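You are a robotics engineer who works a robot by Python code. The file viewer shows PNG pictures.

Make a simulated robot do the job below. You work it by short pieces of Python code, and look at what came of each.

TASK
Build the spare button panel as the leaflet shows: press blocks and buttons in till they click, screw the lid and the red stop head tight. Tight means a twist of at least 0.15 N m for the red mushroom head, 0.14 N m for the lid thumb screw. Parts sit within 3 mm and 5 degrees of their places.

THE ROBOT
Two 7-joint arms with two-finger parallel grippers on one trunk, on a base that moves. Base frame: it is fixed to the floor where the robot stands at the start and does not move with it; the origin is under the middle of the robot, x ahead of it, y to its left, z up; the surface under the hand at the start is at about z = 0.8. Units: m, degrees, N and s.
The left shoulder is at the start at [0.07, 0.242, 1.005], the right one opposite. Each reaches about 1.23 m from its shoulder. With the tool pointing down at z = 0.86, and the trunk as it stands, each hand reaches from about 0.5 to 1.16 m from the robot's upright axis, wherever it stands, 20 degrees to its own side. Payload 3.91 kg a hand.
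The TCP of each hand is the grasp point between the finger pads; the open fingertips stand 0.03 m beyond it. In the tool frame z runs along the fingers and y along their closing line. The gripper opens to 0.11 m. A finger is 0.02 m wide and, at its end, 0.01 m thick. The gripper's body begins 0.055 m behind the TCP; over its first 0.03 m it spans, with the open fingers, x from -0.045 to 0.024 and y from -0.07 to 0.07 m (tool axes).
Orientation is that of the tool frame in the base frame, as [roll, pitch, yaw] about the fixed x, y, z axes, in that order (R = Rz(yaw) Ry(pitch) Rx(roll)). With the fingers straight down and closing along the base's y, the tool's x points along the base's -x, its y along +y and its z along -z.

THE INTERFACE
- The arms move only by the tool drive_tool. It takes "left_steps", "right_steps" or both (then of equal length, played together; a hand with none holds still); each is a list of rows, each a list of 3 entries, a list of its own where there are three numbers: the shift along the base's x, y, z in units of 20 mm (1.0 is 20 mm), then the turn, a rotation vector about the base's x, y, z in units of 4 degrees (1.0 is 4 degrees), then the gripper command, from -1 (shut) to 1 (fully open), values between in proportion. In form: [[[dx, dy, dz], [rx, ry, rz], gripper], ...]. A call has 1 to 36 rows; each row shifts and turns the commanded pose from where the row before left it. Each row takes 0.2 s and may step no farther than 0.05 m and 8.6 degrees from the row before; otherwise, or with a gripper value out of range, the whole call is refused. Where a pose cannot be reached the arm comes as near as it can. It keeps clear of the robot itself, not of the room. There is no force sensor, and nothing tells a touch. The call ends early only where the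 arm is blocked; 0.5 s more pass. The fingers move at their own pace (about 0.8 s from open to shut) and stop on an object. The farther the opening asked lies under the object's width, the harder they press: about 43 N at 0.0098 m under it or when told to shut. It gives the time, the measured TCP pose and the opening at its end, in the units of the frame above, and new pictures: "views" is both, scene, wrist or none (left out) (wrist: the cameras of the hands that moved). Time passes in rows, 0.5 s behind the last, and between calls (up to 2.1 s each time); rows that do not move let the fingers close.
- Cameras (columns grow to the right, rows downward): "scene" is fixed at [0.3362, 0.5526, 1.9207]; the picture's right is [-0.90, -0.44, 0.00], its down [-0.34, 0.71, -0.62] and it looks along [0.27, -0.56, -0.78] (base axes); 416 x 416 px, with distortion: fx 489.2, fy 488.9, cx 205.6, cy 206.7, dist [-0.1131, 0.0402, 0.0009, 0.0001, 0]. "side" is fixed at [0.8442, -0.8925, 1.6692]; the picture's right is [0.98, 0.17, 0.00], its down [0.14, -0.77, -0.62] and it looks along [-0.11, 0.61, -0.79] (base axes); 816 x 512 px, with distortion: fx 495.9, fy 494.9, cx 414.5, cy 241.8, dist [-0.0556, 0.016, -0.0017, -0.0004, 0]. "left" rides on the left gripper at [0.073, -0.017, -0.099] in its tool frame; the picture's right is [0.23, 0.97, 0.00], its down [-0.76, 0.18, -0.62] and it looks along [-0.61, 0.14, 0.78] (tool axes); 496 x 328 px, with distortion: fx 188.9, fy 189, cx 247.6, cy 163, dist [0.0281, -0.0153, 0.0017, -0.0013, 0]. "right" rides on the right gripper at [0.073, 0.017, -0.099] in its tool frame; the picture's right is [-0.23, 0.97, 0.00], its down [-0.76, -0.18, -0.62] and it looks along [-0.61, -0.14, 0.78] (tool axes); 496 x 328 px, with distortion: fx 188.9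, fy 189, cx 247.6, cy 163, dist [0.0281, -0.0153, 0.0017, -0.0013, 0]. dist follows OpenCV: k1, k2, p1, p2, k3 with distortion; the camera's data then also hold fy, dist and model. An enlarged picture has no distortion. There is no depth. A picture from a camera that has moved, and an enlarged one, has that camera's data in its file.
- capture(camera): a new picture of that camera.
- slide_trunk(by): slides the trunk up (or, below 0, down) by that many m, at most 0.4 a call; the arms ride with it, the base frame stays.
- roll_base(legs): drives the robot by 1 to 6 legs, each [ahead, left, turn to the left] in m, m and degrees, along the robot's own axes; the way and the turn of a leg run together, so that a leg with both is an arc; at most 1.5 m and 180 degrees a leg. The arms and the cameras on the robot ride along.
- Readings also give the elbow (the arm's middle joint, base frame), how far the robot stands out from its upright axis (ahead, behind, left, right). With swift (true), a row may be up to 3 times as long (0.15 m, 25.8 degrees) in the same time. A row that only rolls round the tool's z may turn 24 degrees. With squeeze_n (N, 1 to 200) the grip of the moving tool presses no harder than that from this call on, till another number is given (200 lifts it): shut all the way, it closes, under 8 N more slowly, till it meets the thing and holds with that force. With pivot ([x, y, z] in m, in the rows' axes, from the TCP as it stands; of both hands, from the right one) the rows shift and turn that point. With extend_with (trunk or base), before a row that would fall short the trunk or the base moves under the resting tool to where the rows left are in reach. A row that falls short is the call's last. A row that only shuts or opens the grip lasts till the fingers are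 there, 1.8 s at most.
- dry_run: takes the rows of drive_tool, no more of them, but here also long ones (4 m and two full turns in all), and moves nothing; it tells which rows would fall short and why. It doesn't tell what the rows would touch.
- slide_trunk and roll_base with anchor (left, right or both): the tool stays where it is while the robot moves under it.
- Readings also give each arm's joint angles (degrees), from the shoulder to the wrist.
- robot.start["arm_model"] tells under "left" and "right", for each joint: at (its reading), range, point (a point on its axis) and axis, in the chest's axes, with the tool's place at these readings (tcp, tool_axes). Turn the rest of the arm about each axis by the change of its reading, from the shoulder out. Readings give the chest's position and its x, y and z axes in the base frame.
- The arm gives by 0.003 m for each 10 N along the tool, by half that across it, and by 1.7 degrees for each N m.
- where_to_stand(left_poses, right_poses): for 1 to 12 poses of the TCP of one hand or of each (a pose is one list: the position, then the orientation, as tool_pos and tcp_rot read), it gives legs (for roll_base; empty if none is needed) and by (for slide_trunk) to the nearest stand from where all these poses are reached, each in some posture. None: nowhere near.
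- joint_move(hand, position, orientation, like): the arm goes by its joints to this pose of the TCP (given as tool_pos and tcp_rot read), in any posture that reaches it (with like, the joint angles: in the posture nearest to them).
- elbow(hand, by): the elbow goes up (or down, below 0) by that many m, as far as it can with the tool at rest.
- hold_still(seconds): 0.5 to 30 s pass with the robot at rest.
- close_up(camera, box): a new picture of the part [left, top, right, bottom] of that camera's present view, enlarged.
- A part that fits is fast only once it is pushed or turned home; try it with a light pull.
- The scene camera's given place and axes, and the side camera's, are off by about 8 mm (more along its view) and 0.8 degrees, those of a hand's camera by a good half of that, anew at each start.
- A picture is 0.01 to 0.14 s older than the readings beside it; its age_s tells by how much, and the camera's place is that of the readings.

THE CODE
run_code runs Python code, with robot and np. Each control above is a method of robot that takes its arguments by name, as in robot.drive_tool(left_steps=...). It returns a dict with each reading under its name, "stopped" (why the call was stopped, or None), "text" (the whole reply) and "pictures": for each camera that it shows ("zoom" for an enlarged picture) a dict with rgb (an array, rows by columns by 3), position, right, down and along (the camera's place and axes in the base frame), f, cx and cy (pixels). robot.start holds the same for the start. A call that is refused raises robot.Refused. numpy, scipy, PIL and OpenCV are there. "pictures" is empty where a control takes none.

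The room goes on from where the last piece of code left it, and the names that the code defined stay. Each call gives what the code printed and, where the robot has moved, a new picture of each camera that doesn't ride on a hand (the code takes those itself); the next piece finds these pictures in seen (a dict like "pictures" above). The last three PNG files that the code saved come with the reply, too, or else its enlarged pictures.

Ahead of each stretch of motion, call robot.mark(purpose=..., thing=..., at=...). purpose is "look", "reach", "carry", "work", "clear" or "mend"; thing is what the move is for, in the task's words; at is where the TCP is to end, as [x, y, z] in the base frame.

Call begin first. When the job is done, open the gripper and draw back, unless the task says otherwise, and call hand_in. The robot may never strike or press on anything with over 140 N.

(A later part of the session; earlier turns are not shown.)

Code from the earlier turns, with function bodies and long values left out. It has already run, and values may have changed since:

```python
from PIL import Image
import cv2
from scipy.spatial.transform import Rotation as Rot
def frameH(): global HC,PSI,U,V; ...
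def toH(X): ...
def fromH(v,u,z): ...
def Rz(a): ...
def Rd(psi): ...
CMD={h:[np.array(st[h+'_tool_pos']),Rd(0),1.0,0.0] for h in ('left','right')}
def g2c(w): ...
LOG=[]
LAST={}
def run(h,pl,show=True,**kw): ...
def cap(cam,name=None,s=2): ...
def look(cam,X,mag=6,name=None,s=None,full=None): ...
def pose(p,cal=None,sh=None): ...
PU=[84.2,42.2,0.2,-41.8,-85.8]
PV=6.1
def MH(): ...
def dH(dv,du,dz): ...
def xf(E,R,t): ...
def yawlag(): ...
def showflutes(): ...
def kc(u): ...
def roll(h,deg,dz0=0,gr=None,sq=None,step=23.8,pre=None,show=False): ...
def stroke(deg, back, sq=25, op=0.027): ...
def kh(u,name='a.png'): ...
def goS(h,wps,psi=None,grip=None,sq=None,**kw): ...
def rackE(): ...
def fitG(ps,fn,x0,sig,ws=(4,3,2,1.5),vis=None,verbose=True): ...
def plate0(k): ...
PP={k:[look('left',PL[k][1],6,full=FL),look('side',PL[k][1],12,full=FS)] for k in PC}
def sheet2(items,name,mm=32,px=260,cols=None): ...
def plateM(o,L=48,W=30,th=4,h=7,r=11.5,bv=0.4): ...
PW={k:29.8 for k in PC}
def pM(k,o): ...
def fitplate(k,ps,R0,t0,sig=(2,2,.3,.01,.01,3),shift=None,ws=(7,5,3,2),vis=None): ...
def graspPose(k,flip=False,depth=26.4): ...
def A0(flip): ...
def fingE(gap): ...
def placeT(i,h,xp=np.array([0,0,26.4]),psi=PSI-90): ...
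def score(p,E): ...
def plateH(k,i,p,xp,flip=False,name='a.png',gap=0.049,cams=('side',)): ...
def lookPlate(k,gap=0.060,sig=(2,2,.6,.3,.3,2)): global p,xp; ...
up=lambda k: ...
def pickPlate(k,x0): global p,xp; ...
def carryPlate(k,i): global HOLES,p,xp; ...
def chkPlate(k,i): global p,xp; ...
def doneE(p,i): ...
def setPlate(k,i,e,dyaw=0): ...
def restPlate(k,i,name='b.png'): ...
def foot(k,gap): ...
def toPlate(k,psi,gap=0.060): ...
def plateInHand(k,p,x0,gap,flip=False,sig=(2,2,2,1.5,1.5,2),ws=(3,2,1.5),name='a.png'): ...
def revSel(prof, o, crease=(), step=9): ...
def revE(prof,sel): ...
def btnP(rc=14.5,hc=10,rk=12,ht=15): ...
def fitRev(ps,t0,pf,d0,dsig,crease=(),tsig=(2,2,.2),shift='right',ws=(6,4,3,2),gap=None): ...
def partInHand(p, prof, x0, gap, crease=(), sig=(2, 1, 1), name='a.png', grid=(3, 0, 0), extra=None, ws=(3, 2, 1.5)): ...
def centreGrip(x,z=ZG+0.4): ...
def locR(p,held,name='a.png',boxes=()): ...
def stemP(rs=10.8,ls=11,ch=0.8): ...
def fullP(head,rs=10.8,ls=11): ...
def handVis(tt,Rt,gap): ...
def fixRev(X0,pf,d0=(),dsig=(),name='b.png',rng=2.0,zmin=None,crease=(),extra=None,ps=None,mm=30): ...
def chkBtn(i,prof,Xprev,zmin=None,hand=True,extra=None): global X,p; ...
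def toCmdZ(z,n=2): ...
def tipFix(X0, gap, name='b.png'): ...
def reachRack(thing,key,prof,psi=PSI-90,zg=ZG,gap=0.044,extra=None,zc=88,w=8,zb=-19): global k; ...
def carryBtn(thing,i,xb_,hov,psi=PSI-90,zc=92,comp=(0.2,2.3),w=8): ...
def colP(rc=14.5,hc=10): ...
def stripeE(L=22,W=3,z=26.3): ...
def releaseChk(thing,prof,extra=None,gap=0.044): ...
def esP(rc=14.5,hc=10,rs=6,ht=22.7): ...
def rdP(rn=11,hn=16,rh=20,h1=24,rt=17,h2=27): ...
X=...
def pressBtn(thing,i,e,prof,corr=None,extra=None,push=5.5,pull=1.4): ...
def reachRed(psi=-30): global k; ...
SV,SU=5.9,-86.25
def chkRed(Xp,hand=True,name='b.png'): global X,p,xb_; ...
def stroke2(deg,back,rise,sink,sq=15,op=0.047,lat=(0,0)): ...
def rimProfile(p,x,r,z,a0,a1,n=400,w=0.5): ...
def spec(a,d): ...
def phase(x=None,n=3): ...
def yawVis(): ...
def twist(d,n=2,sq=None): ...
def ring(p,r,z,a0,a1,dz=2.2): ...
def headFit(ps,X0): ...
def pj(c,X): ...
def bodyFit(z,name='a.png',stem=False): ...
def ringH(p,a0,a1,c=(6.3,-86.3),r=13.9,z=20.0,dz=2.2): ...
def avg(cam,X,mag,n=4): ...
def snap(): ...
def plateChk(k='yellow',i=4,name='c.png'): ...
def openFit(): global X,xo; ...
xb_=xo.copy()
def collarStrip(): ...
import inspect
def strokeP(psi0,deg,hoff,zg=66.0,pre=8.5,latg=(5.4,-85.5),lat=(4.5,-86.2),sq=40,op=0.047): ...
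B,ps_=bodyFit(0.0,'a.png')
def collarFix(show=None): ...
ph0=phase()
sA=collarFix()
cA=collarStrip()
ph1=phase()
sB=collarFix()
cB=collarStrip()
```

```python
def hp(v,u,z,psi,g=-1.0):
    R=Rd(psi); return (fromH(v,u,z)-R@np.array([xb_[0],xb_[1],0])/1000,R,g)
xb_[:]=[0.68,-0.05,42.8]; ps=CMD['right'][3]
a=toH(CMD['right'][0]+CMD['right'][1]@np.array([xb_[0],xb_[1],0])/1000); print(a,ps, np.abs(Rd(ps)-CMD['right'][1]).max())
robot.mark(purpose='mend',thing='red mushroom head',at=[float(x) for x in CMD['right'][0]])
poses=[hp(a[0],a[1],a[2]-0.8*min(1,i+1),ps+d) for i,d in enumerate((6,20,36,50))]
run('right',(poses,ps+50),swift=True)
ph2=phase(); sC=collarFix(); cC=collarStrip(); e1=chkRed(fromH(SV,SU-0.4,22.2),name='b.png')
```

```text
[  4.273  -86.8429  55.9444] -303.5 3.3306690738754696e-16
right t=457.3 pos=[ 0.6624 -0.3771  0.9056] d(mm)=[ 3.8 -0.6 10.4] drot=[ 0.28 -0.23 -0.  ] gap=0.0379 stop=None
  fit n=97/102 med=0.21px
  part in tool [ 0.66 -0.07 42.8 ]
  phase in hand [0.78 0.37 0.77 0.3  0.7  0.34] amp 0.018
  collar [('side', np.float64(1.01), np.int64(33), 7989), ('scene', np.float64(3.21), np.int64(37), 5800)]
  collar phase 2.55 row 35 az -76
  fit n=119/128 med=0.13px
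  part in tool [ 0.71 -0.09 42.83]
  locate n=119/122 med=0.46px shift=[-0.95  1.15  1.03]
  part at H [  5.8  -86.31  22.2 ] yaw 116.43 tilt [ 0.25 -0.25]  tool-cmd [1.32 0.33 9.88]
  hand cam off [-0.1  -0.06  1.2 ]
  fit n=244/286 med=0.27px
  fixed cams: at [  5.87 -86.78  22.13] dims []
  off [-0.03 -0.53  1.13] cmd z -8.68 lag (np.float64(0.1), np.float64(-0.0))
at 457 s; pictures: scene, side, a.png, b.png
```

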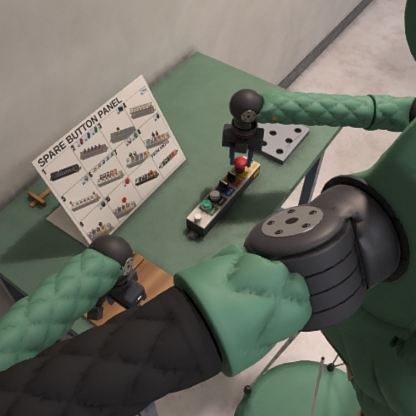

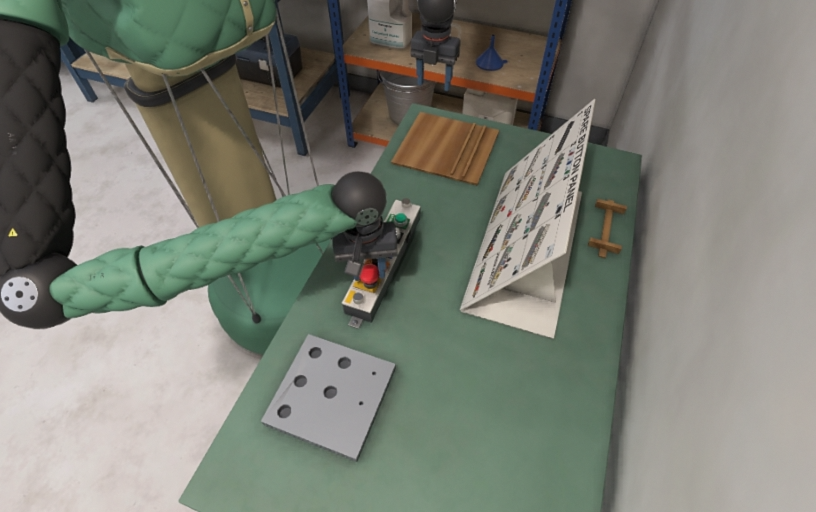

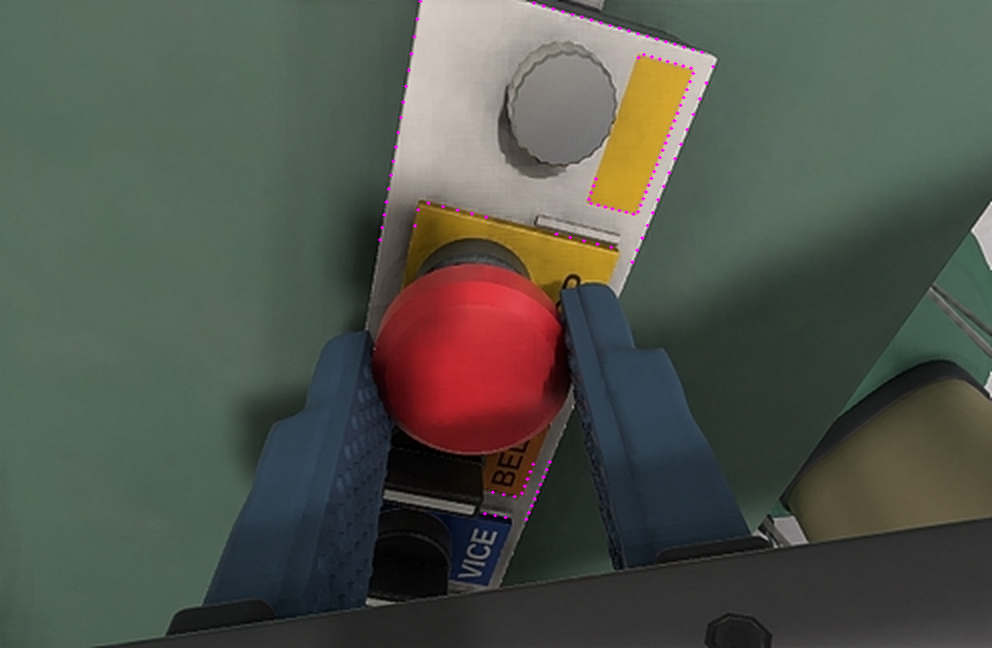

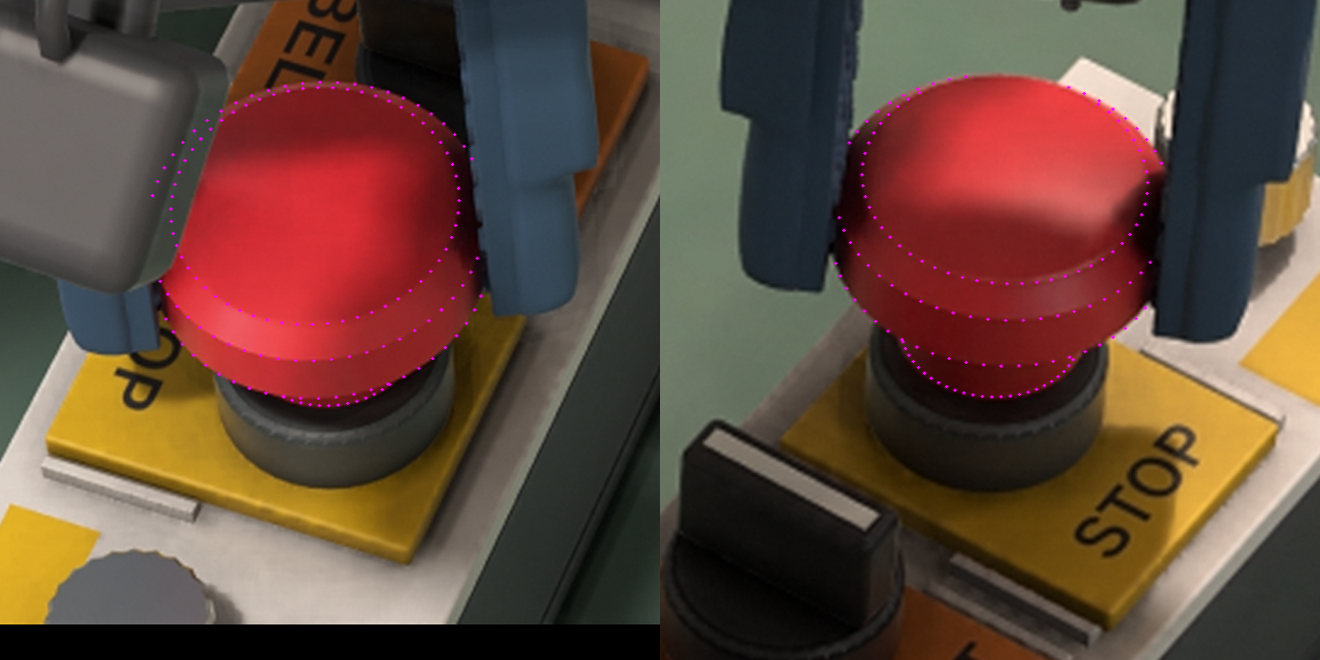

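```python
ps=CMD['right'][3]; a=toH(CMD['right'][0]+CMD['right'][1]@np.array([xb_[0],xb_[1],0])/1000)
poses=[hp(a[0],a[1],a[2]-2.5,ps+d) for d in (0,11,22.5)]
run('right',(poses,ps+22.5))
ph3=phase(); sD=collarFix(); cD=collarStrip(); print(yawlag())
Image.fromarray(cv2.resize(np.vstack([sB[:50],sC[:50],sD[:50],sB[50:],sC[50:],sD[50:],cB,cC,cD]),None,fx=2,fy=2)).save('a.png')
```

```text
right t=458.3 pos=[ 0.6623 -0.3773  0.9057] d(mm)=[ 3.9 -0.6 13. ] drot=[ 0.63 -0.14  0.2 ] gap=0.0379 stop=None
  fit n=101/102 med=0.24px
  part in tool [ 0.67 -0.07 42.79]
  phase in hand [0.84 0.85 0.79 0.78 0.85 0.84] amp 0.017
  collar [('side', np.float64(1.4), np.int64(34), 9770), ('scene', np.float64(3.61), np.int64(36), 6570)]
  collar phase 1.52 row 44 az -54
(np.float64(-0.01), np.float64(0.2))
at 458 s; pictures: scene, side, a.png
```

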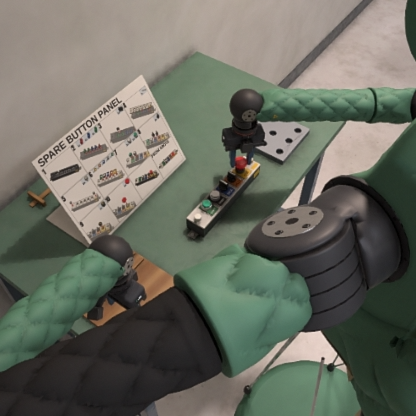

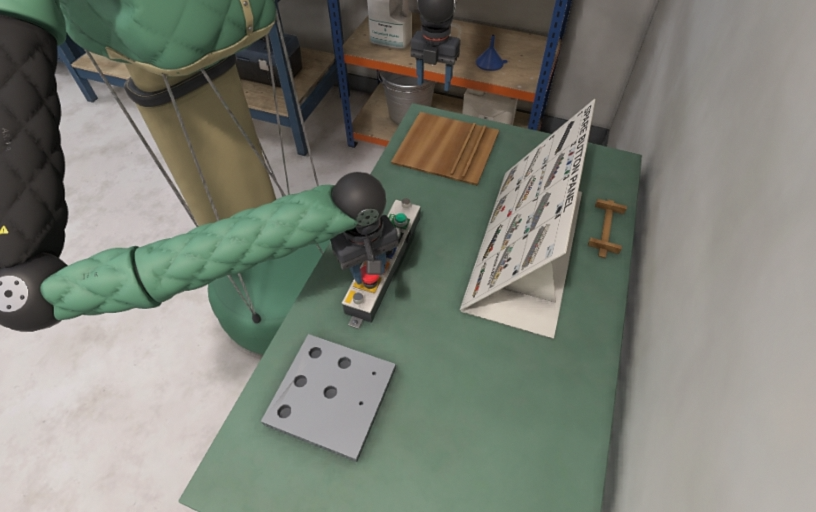

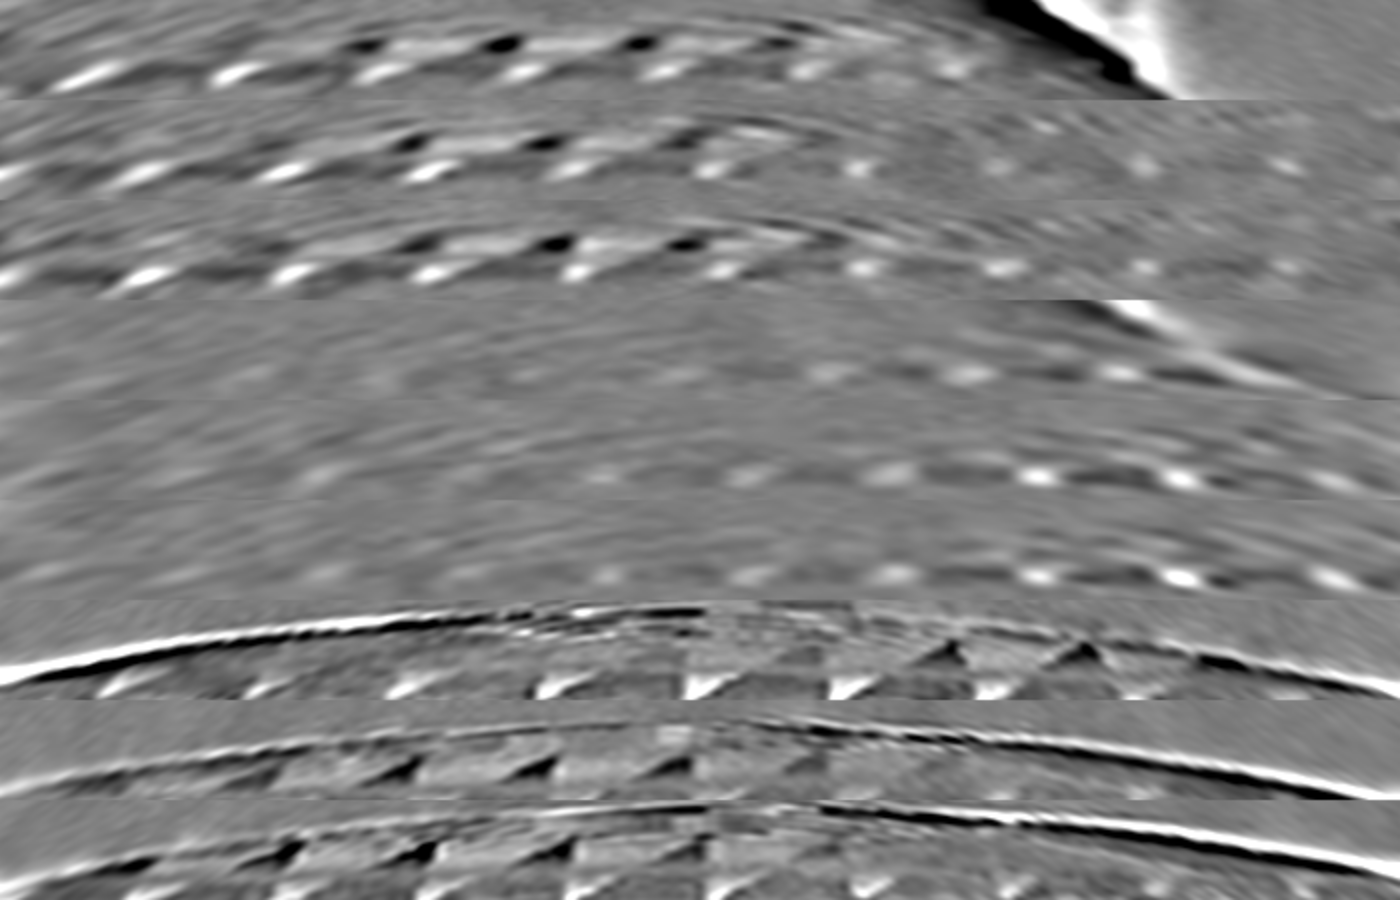

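```python
ps=CMD['right'][3]; Z0=65.0
robot.mark(purpose='mend',thing='stop body',at=[float(x) for x in fromH(SV,SU,Z0)])
seq=[(4.4,-86.7,58,0),(4.8,-86.2,63.5,0),(5.1,-85.9,69,0),(5.1,-85.9,77,0),(5.1,-85.9,88,5),(5.0,-86,98,12),(4.8,-86.2,103,19),(4.7,-86.3,102,24),(4.6,-86.4,96,26),(4.6,-86.4,88,26),(4.6,-86.4,83,26),(4.6,-86.4,81.5,26)]
run('right',([hp(v,u,z,ps+d) for v,u,z,d in seq],ps+26))
e1=chkRed(fromH(SV,SU,22.3+16.5),name='b.png')
B,ps_=bodyFit(16.5,'a.png',stem=True); plateChk()
```

```text
right t=461.0 pos=[ 0.6587 -0.3791  0.9215] d(mm)=[ 0.1 -2.5 -0. ] drot=[-0.13 -0.05 -0.2 ] gap=0.0379 stop=None
  fit n=114/128 med=0.16px
  part in tool [ 0.69 -0.09 42.85]
  locate n=231/241 med=0.15px shift=[-1.35  1.4   1.08]
  part at H [  4.03 -88.29  38.23] yaw 164.67 tilt [-0.14  0.04]  tool-cmd [-0.53 -1.78 -0.42]
  hand cam off [-1.87 -2.04 17.23]
  fit n=157/183 med=0.33px
  fixed cams: at [  3.95 -88.56  38.2 ] dims []
  off [-1.95 -2.31 17.2 ] cmd z 17.65 lag (np.float64(-0.17), np.float64(-0.2))
  fit n=137/163 med=0.47px
  body at [  3.89 -88.53  25.12] off hole [-2.21 -2.73 15.72]
  fit n=15/26 med=0.48px
   yellow [-0.29  0.05  0.03  0.    0.   -0.79  0.    0.    0.  ] t [ 0.6533 -0.3745  0.8492] up -12.6 n [ 0. -0.  1.]
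  plate hole off [-0.8   0.26  0.03] yaw -2.79
at 461 s; pictures: scene, side, b.png, a.png, c.png
```

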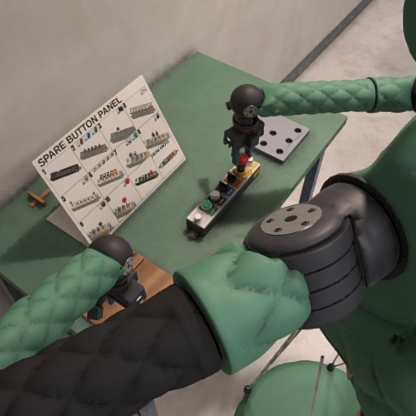

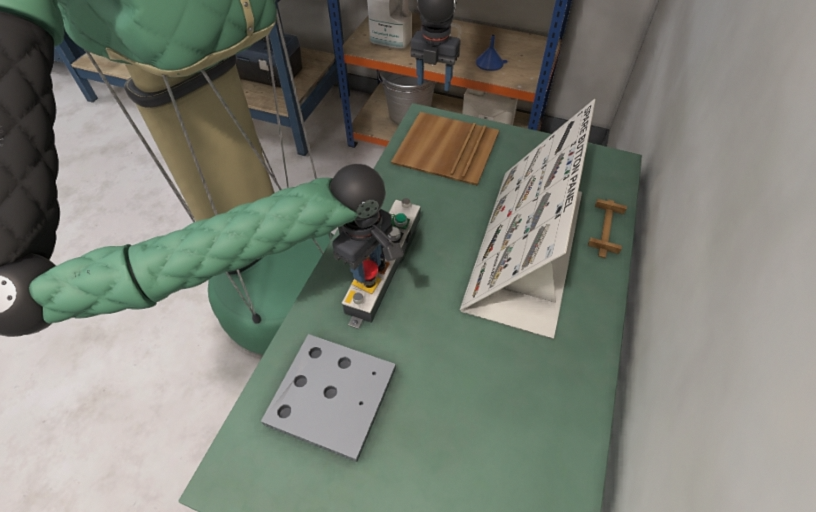

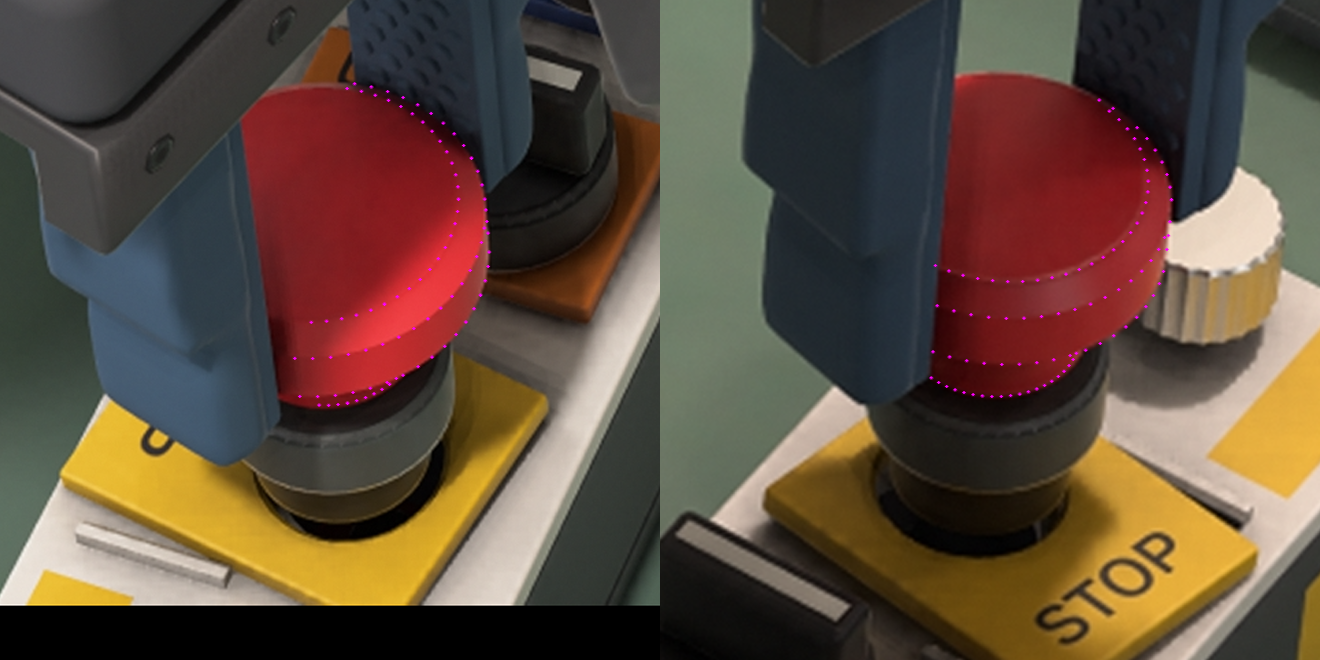

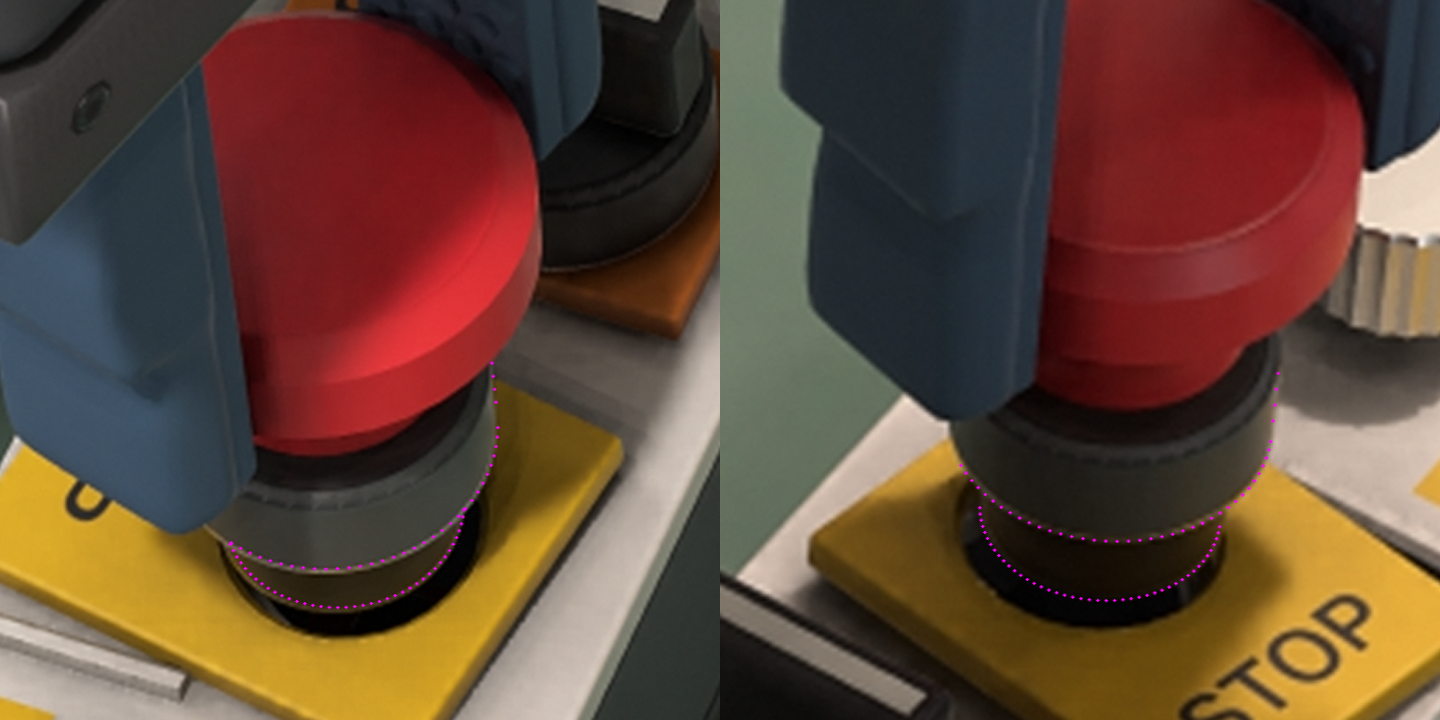

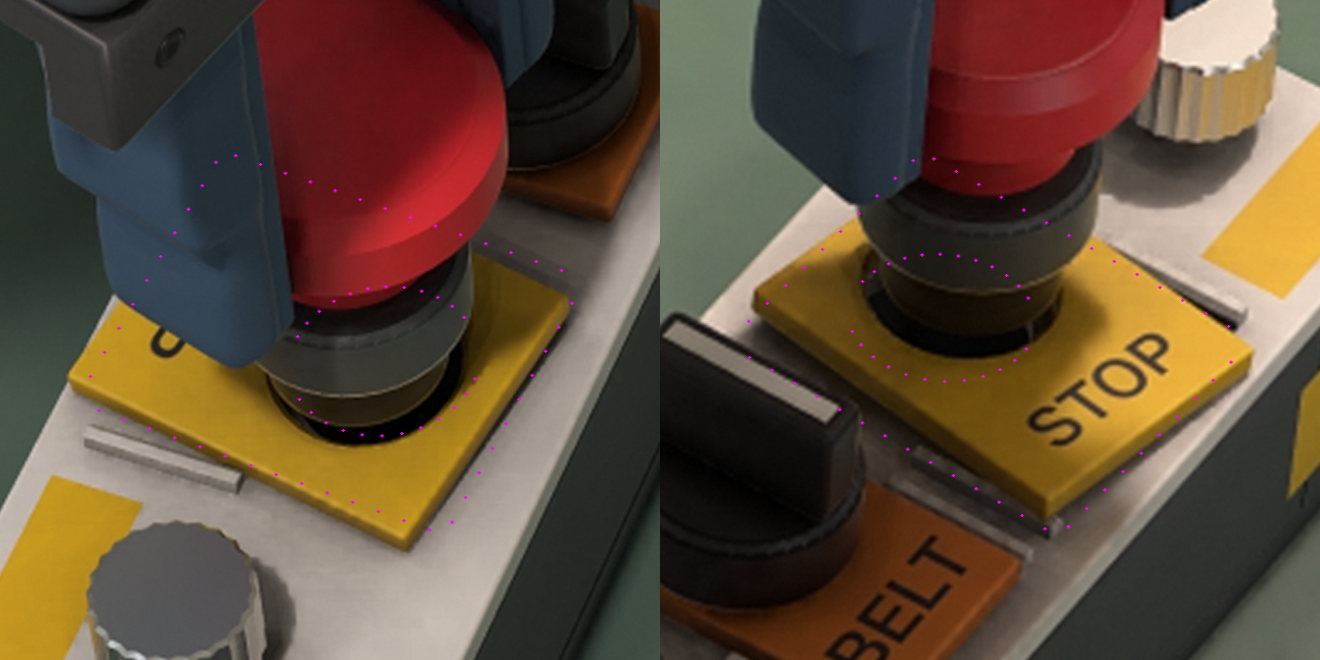

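```python
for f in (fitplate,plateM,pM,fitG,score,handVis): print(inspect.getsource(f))
print(PP, PW)
F=cap('right'); q=look('right',fromH(-5,-86,10),3,name='a.png',full=F)
```

```text
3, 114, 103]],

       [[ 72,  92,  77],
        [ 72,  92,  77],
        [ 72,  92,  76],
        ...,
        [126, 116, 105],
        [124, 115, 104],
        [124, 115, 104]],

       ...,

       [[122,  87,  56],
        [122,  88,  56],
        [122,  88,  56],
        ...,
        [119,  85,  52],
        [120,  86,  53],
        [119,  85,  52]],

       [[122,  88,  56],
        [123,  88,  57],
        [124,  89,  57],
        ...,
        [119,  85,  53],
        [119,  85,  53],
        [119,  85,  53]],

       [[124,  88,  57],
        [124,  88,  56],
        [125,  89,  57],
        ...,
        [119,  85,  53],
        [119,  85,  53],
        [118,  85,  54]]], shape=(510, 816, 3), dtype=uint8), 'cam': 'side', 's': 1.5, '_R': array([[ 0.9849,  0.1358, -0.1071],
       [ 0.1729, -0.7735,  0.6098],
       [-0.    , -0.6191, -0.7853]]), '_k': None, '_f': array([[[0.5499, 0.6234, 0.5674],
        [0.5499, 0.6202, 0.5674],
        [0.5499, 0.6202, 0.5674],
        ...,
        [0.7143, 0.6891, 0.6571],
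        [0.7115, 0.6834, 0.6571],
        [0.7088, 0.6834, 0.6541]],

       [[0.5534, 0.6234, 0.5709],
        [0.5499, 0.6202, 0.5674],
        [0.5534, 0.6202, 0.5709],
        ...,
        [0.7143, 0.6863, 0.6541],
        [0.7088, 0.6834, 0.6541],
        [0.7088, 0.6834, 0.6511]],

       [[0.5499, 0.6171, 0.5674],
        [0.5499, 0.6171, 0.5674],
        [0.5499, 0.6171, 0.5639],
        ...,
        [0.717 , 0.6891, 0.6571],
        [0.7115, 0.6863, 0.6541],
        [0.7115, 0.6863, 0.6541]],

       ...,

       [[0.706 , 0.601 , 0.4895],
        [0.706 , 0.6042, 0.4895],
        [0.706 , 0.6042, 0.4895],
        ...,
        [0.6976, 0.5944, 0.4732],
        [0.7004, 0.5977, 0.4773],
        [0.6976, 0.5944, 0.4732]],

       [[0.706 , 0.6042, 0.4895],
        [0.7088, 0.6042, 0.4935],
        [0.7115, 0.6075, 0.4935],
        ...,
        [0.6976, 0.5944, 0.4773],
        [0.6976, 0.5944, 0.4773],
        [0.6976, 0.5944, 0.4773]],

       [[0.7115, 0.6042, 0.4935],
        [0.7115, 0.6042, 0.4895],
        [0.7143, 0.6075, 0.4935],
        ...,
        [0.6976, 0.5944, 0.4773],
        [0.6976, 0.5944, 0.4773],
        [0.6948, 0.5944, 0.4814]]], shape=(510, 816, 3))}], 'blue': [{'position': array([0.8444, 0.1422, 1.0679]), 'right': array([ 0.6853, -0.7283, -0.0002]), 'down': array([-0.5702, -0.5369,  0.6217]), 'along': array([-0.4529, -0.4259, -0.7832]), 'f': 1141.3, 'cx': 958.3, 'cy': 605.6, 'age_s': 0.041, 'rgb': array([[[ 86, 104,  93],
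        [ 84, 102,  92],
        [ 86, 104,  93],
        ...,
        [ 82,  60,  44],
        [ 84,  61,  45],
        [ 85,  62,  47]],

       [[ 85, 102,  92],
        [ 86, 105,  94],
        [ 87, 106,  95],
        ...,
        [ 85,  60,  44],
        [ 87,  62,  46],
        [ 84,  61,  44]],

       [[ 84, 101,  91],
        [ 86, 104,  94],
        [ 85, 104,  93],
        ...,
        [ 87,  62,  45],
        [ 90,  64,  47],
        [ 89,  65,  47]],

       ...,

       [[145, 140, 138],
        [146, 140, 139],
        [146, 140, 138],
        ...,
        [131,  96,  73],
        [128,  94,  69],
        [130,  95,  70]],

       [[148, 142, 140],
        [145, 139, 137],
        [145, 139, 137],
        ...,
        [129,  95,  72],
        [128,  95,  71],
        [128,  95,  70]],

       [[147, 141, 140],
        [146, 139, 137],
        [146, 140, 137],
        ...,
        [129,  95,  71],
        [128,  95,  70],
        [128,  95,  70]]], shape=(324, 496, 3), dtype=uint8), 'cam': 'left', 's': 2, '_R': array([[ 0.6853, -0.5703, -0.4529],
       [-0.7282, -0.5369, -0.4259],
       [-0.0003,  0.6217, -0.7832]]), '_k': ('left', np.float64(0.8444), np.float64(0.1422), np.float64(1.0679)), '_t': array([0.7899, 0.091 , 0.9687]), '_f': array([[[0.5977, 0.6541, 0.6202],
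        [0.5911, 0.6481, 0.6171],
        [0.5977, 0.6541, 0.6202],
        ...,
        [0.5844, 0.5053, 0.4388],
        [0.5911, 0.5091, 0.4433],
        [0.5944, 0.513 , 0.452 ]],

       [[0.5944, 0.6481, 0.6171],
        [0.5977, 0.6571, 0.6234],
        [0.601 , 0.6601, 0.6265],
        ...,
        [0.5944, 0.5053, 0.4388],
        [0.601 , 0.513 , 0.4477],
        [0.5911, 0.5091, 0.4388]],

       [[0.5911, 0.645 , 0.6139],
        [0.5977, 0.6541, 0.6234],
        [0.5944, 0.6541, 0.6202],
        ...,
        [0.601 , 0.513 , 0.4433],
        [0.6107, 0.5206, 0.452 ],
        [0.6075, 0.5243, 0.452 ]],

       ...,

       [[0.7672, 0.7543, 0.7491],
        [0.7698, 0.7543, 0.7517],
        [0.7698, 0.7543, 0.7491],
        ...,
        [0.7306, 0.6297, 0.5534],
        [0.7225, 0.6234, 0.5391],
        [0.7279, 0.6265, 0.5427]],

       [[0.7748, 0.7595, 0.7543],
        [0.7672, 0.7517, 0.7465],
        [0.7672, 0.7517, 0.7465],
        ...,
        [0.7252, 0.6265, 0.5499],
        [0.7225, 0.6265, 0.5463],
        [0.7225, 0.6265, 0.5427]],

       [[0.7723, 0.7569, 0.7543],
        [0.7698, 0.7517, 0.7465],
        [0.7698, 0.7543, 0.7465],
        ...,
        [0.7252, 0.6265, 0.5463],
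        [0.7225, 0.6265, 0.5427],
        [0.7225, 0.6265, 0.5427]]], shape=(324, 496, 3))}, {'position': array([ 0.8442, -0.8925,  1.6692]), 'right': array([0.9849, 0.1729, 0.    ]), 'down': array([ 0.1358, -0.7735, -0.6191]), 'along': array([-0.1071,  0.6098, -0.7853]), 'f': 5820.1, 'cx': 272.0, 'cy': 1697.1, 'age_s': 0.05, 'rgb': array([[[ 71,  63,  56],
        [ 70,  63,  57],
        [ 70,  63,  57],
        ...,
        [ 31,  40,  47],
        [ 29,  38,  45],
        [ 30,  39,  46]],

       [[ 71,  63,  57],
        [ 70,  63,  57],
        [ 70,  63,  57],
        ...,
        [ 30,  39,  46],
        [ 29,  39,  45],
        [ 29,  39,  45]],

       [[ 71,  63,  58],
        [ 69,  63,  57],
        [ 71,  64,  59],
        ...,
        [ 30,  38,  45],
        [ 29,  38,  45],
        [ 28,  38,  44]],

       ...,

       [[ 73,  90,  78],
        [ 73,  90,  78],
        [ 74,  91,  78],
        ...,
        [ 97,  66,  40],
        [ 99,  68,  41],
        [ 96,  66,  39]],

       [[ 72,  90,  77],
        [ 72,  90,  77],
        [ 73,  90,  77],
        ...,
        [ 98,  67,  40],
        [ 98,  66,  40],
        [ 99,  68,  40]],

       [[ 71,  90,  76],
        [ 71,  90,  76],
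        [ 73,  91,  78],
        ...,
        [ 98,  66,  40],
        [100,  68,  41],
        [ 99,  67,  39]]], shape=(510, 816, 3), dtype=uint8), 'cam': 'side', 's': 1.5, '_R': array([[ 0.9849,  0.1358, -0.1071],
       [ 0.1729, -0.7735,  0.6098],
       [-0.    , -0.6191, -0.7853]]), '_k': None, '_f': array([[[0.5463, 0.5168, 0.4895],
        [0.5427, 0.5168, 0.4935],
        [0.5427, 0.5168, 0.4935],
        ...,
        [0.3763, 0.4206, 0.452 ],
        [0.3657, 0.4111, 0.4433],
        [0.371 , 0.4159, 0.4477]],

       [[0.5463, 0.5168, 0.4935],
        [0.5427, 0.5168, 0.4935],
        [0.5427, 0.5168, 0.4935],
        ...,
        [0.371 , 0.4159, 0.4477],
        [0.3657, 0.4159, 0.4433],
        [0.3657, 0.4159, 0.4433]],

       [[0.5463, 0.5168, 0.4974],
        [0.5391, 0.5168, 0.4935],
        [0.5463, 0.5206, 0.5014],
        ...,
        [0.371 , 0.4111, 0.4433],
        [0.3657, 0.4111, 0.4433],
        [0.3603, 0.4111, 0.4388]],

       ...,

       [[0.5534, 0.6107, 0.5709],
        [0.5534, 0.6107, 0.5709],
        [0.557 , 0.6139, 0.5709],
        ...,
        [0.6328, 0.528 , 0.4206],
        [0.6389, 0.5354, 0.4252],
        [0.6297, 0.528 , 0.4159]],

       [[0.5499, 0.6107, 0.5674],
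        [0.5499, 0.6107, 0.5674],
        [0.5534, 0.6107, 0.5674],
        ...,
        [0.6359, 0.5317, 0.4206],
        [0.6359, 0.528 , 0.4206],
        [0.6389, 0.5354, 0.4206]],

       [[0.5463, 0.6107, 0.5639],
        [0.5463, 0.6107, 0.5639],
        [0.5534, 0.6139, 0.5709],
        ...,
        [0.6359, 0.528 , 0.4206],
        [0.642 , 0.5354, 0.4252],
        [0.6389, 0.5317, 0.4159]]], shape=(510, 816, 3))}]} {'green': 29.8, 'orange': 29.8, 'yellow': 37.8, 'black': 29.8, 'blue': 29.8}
at 461 s; pictures: a.png
```

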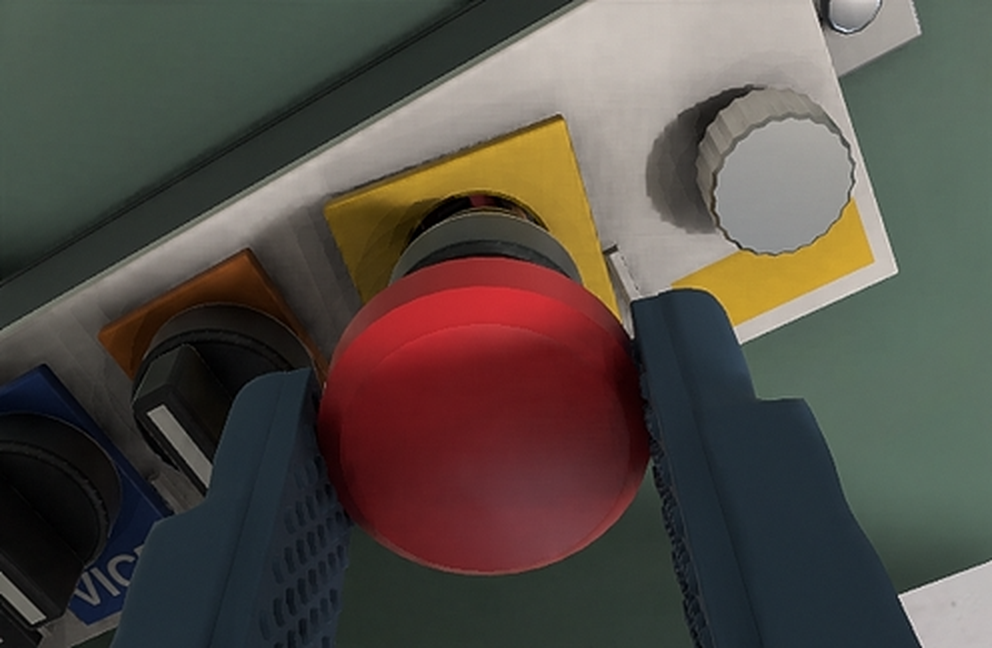

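```python
def plate6(guess=(0,0,1.3,3.5,0,-9),name='c.png',bz=15.7,bc=None,hand=True,search=True):
    X0=fromH(PV-7,PU[4],9.2); ps=[look('side',X0,12),look('scene',X0,12)]; hv=handVis(CMD['right'][0],CMD['right'][1],LAST['right_finger_gap']+0.001)
    bc=B[:2] if bc is None else bc
    def vis(q,E):
        ok=hv(q,E); H=(E[:,:3]-HC)@MH()*1000; o=toH(pose(q)[1])
        for r_,z0,z1 in ((11.5,-13,0),(15.2,0,12),(21,26,38)):
            for z in np.linspace(z0,z1,6):
                t=(9.4+bz+z-H[:,2])/(o[2]-H[:,2]); P=H+t[:,None]*(o-H); ok&=~((t>0)&(np.hypot(P[:,0]-bc[0],P[:,1]-bc[1])<r_))
        return ok
    def P(x):
        R=MH()@Rot.from_euler('xyz',x[3:],degrees=True).as_matrix(); return R,fromH(PV+x[0],PU[4]+x[1],9.2+x[2])-R[:,0]*0.007
    def fn(q,x):
        R,t=P(x); return xf(pM('yellow',MH().T@(pose(q)[1]-X0)*1000),R,t)
    x0=np.array(guess,float); M={id(q):vis(q,fn(q,x0)) for q in ps}
    if search:
        rng=np.random.default_rng(0); best=(-1e9,x0)
        for s in (1,0.5,0.25):
            c=best[1]
            for i in range(500):
                y=c+s*rng.normal(size=6)*[1,1,.5,1.2,1,1.5]; sc=sum(score(q,fn(q,y)[M[id(q)]]) for q in ps)
                if sc>best[0]: best=(sc,y)
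        x0=best[1]
    x=fitG(ps,fn,x0,[1,1,1,2,2,2],ws=(3,2,1.5),vis=vis); print('  plate hole off',x[:3].round(2),'rot',x[3:].round(2))
    R,t=P(x); print('  corners',[toH(t+R@np.array([a*23.9,b*18.9,0])/1000).round(1).tolist() for a,b in ((-1,1),(-1,-1),(1,-1),(1,1))])
    if name: sheet2([(q,X0,fn(q,x)[vis(q,fn(q,x))]) for q in ps],name,40,360)
    return x
xpl=plate6()
```

```text
fit n=72/88 med=0.25px
  plate hole off [-1.68 -2.31  1.45] rot [ 3.63 -0.06 -9.29]
  corners [[-23.0, -64.5, 11.8], [-29.1, -101.7, 9.4], [18.1, -109.5, 9.5], [24.1, -72.2, 11.9]]
at 461 s; pictures: c.png
```

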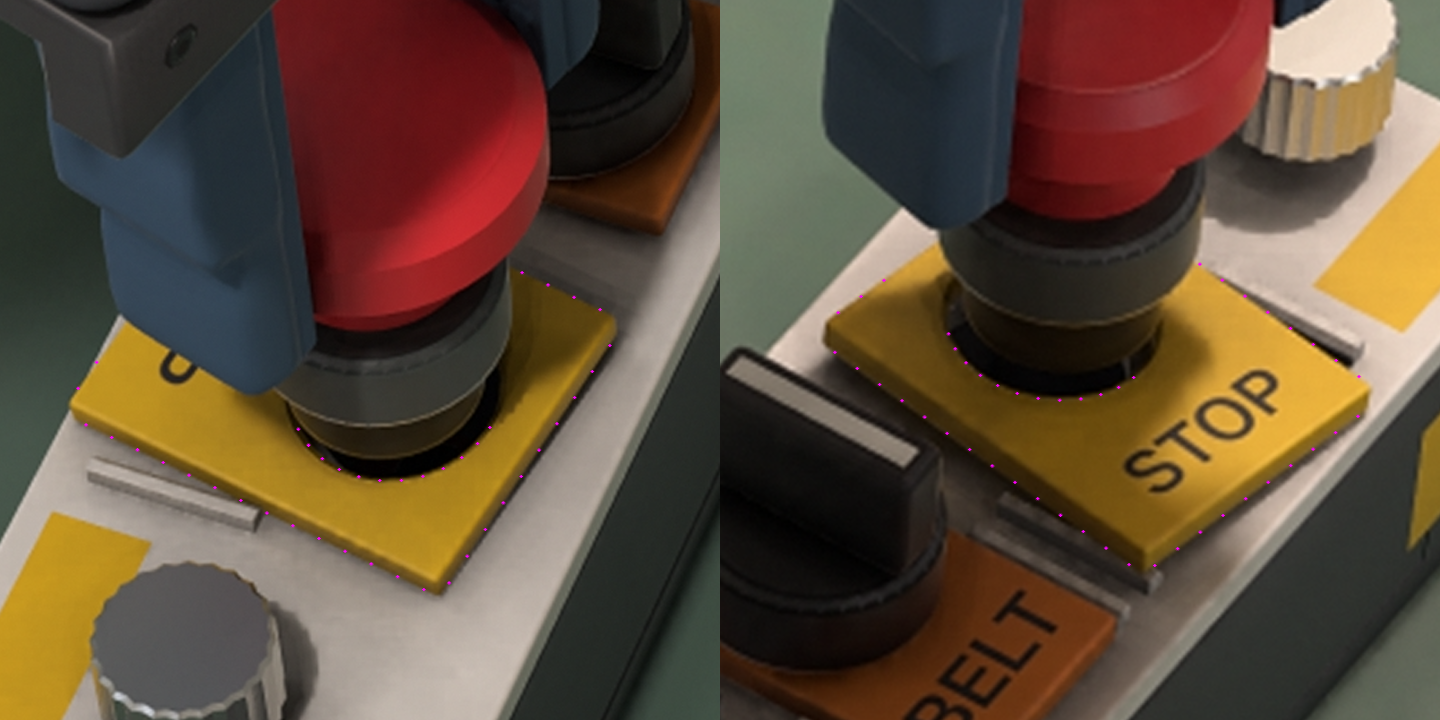

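```python
robot.mark(purpose='mend',thing='yellow STOP legend plate',at=[float(x) for x in fromH(18,-90,75.7)])
ps=CMD['right'][3]
run('right',([hp(v,u,z,ps) for v,u,z in ((4.8,-86.2,79.5),(4.9,-86.1,77),(4.9,-86.1,75.9))],ps))
e1=chkRed(fromH(4.3,-88.2,32.6),name=None); B=toH(X)-[0,0,13.0]; print('tip z',B[2]-12.9)
xpl=plate6(xpl,bz=B[2]-9.4,search=False)
```

```text
right t=462.1 pos=[ 0.6586 -0.3785  0.9153] d(mm)=[-0.4 -2.2 -0.6] drot=[-0.13 -0.05 -0.2 ] gap=0.0379 stop=None
  fit n=117/128 med=0.16px
  part in tool [ 0.7  -0.07 42.81]
  locate n=217/222 med=0.17px shift=[-2.03  1.7   0.99]
  part at H [  4.09 -87.21  33.13] yaw 164.64 tilt [-0.21  0.05]  tool-cmd [-0.8  -0.92  0.04]
  hand cam off [-1.81 -0.96 12.13]
  fit n=149/184 med=0.30px
  fixed cams: at [  4.04 -87.53  32.98] dims []
  off [-1.86 -1.28 11.98] cmd z 12.09 lag (np.float64(-0.22), np.float64(-0.2))
tip z 7.082031173081182
  fit n=75/86 med=0.37px
  plate hole off [-1.67 -2.3   1.42] rot [ 3.63 -0.02 -9.27]
  corners [[-23.0, -64.5, 11.8], [-29.1, -101.7, 9.4], [18.1, -109.4, 9.4], [24.2, -72.2, 11.8]]
at 462 s; pictures: scene, side, a.png, c.png
```

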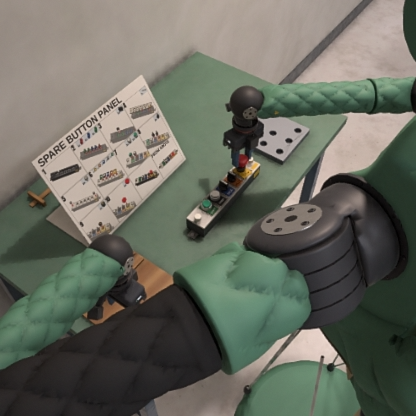

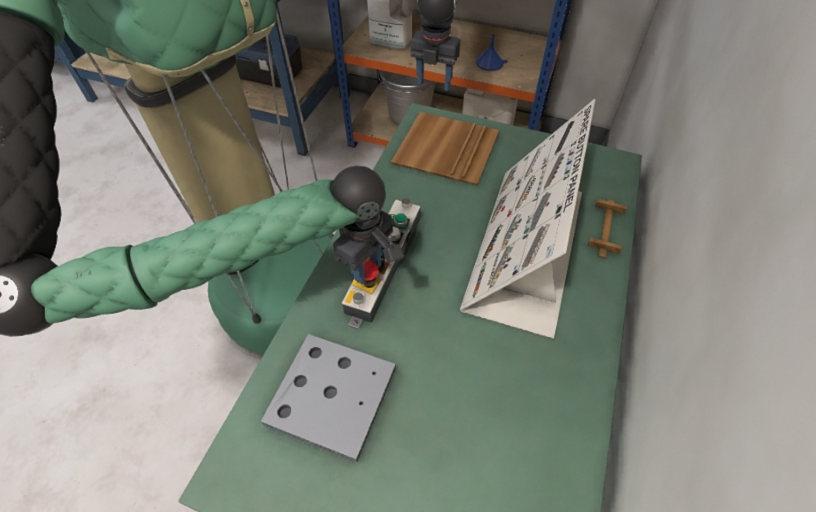

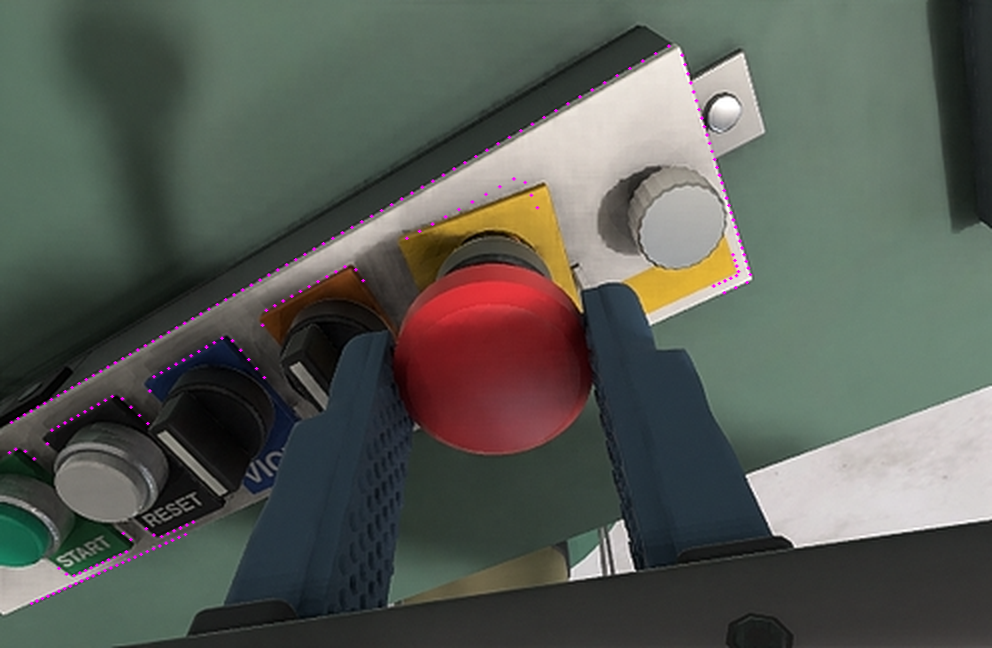

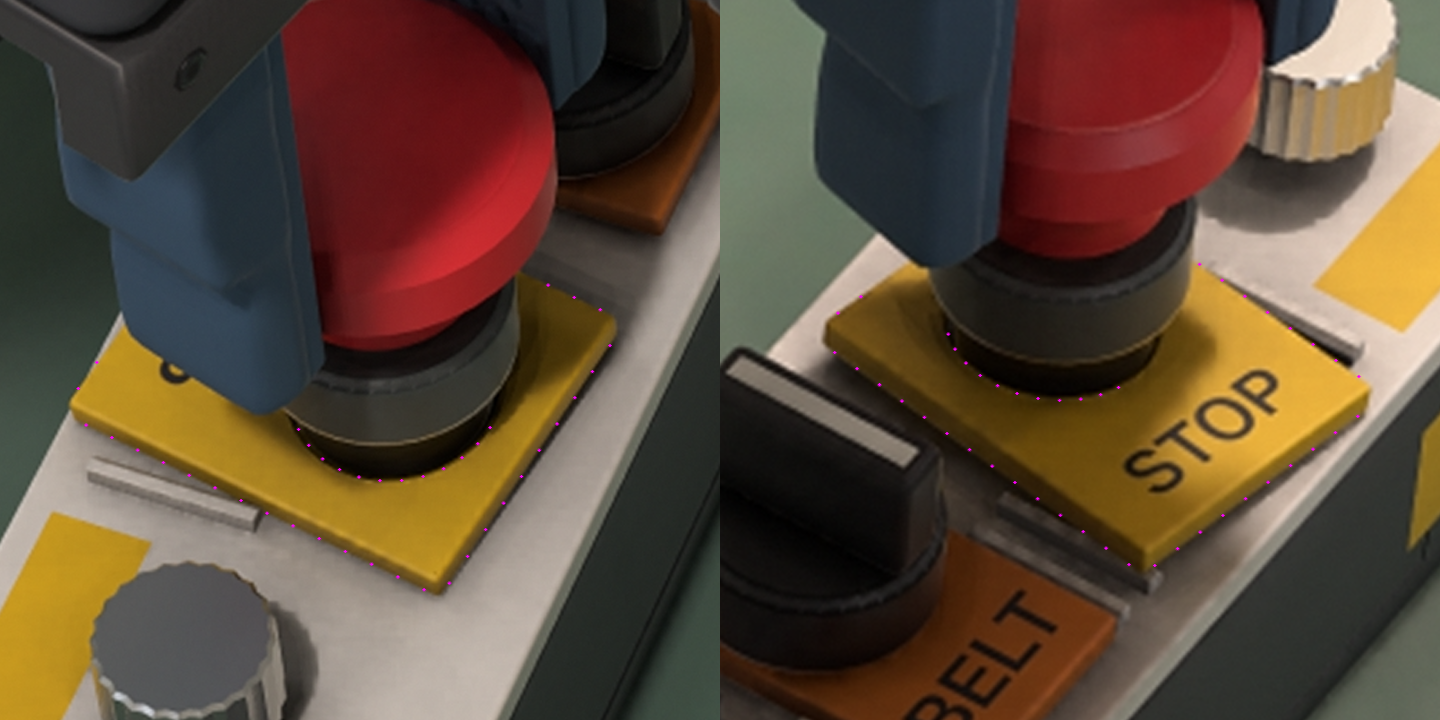

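```python
run('right',([hp(v,u,z,ps) for v,u,z in ((6.3,-86.8,75.6),(9.5,-87.6,75.5),(13,-88.4,75.5),(16.2,-89.1,75.5),(18,-89.5,75.5))],ps))
e1=chkRed(fromH(17,-90.8,32.5),name=None,hand=False); B=toH(X)-[0,0,13.0]; print('tip z',B[2]-12.9)
xpl=plate6((B[0]-0.9-PV,B[1]-PU[4],0.5,1,0,-9),bz=B[2]-9.4,search=True)
```

```text
right t=463.6 pos=[ 0.6711 -0.3837  0.9158] d(mm)=[-0.2 -1.8  0.3] drot=[-0.13 -0.05 -0.3 ] gap=0.0379 stop=None
  fit n=115/128 med=0.17px
  part in tool [ 0.68 -0.07 42.87]
  fit n=149/178 med=0.33px
  fixed cams: at [ 17.29 -91.46  32.44] dims []
  off [11.39 -5.21 11.44] cmd z 11.63 lag (np.float64(-0.3), np.float64(-0.3))
tip z 6.538186164957969
  fit n=79/84 med=0.32px
  plate hole off [10.38 -6.05  1.41] rot [  3.64  -0.24 -15.43]
  corners [[-8.3, -65.4, 11.7], [-18.3, -101.8, 9.3], [27.8, -114.5, 9.5], [37.8, -78.2, 11.9]]
at 464 s; pictures: scene, side, c.png
```

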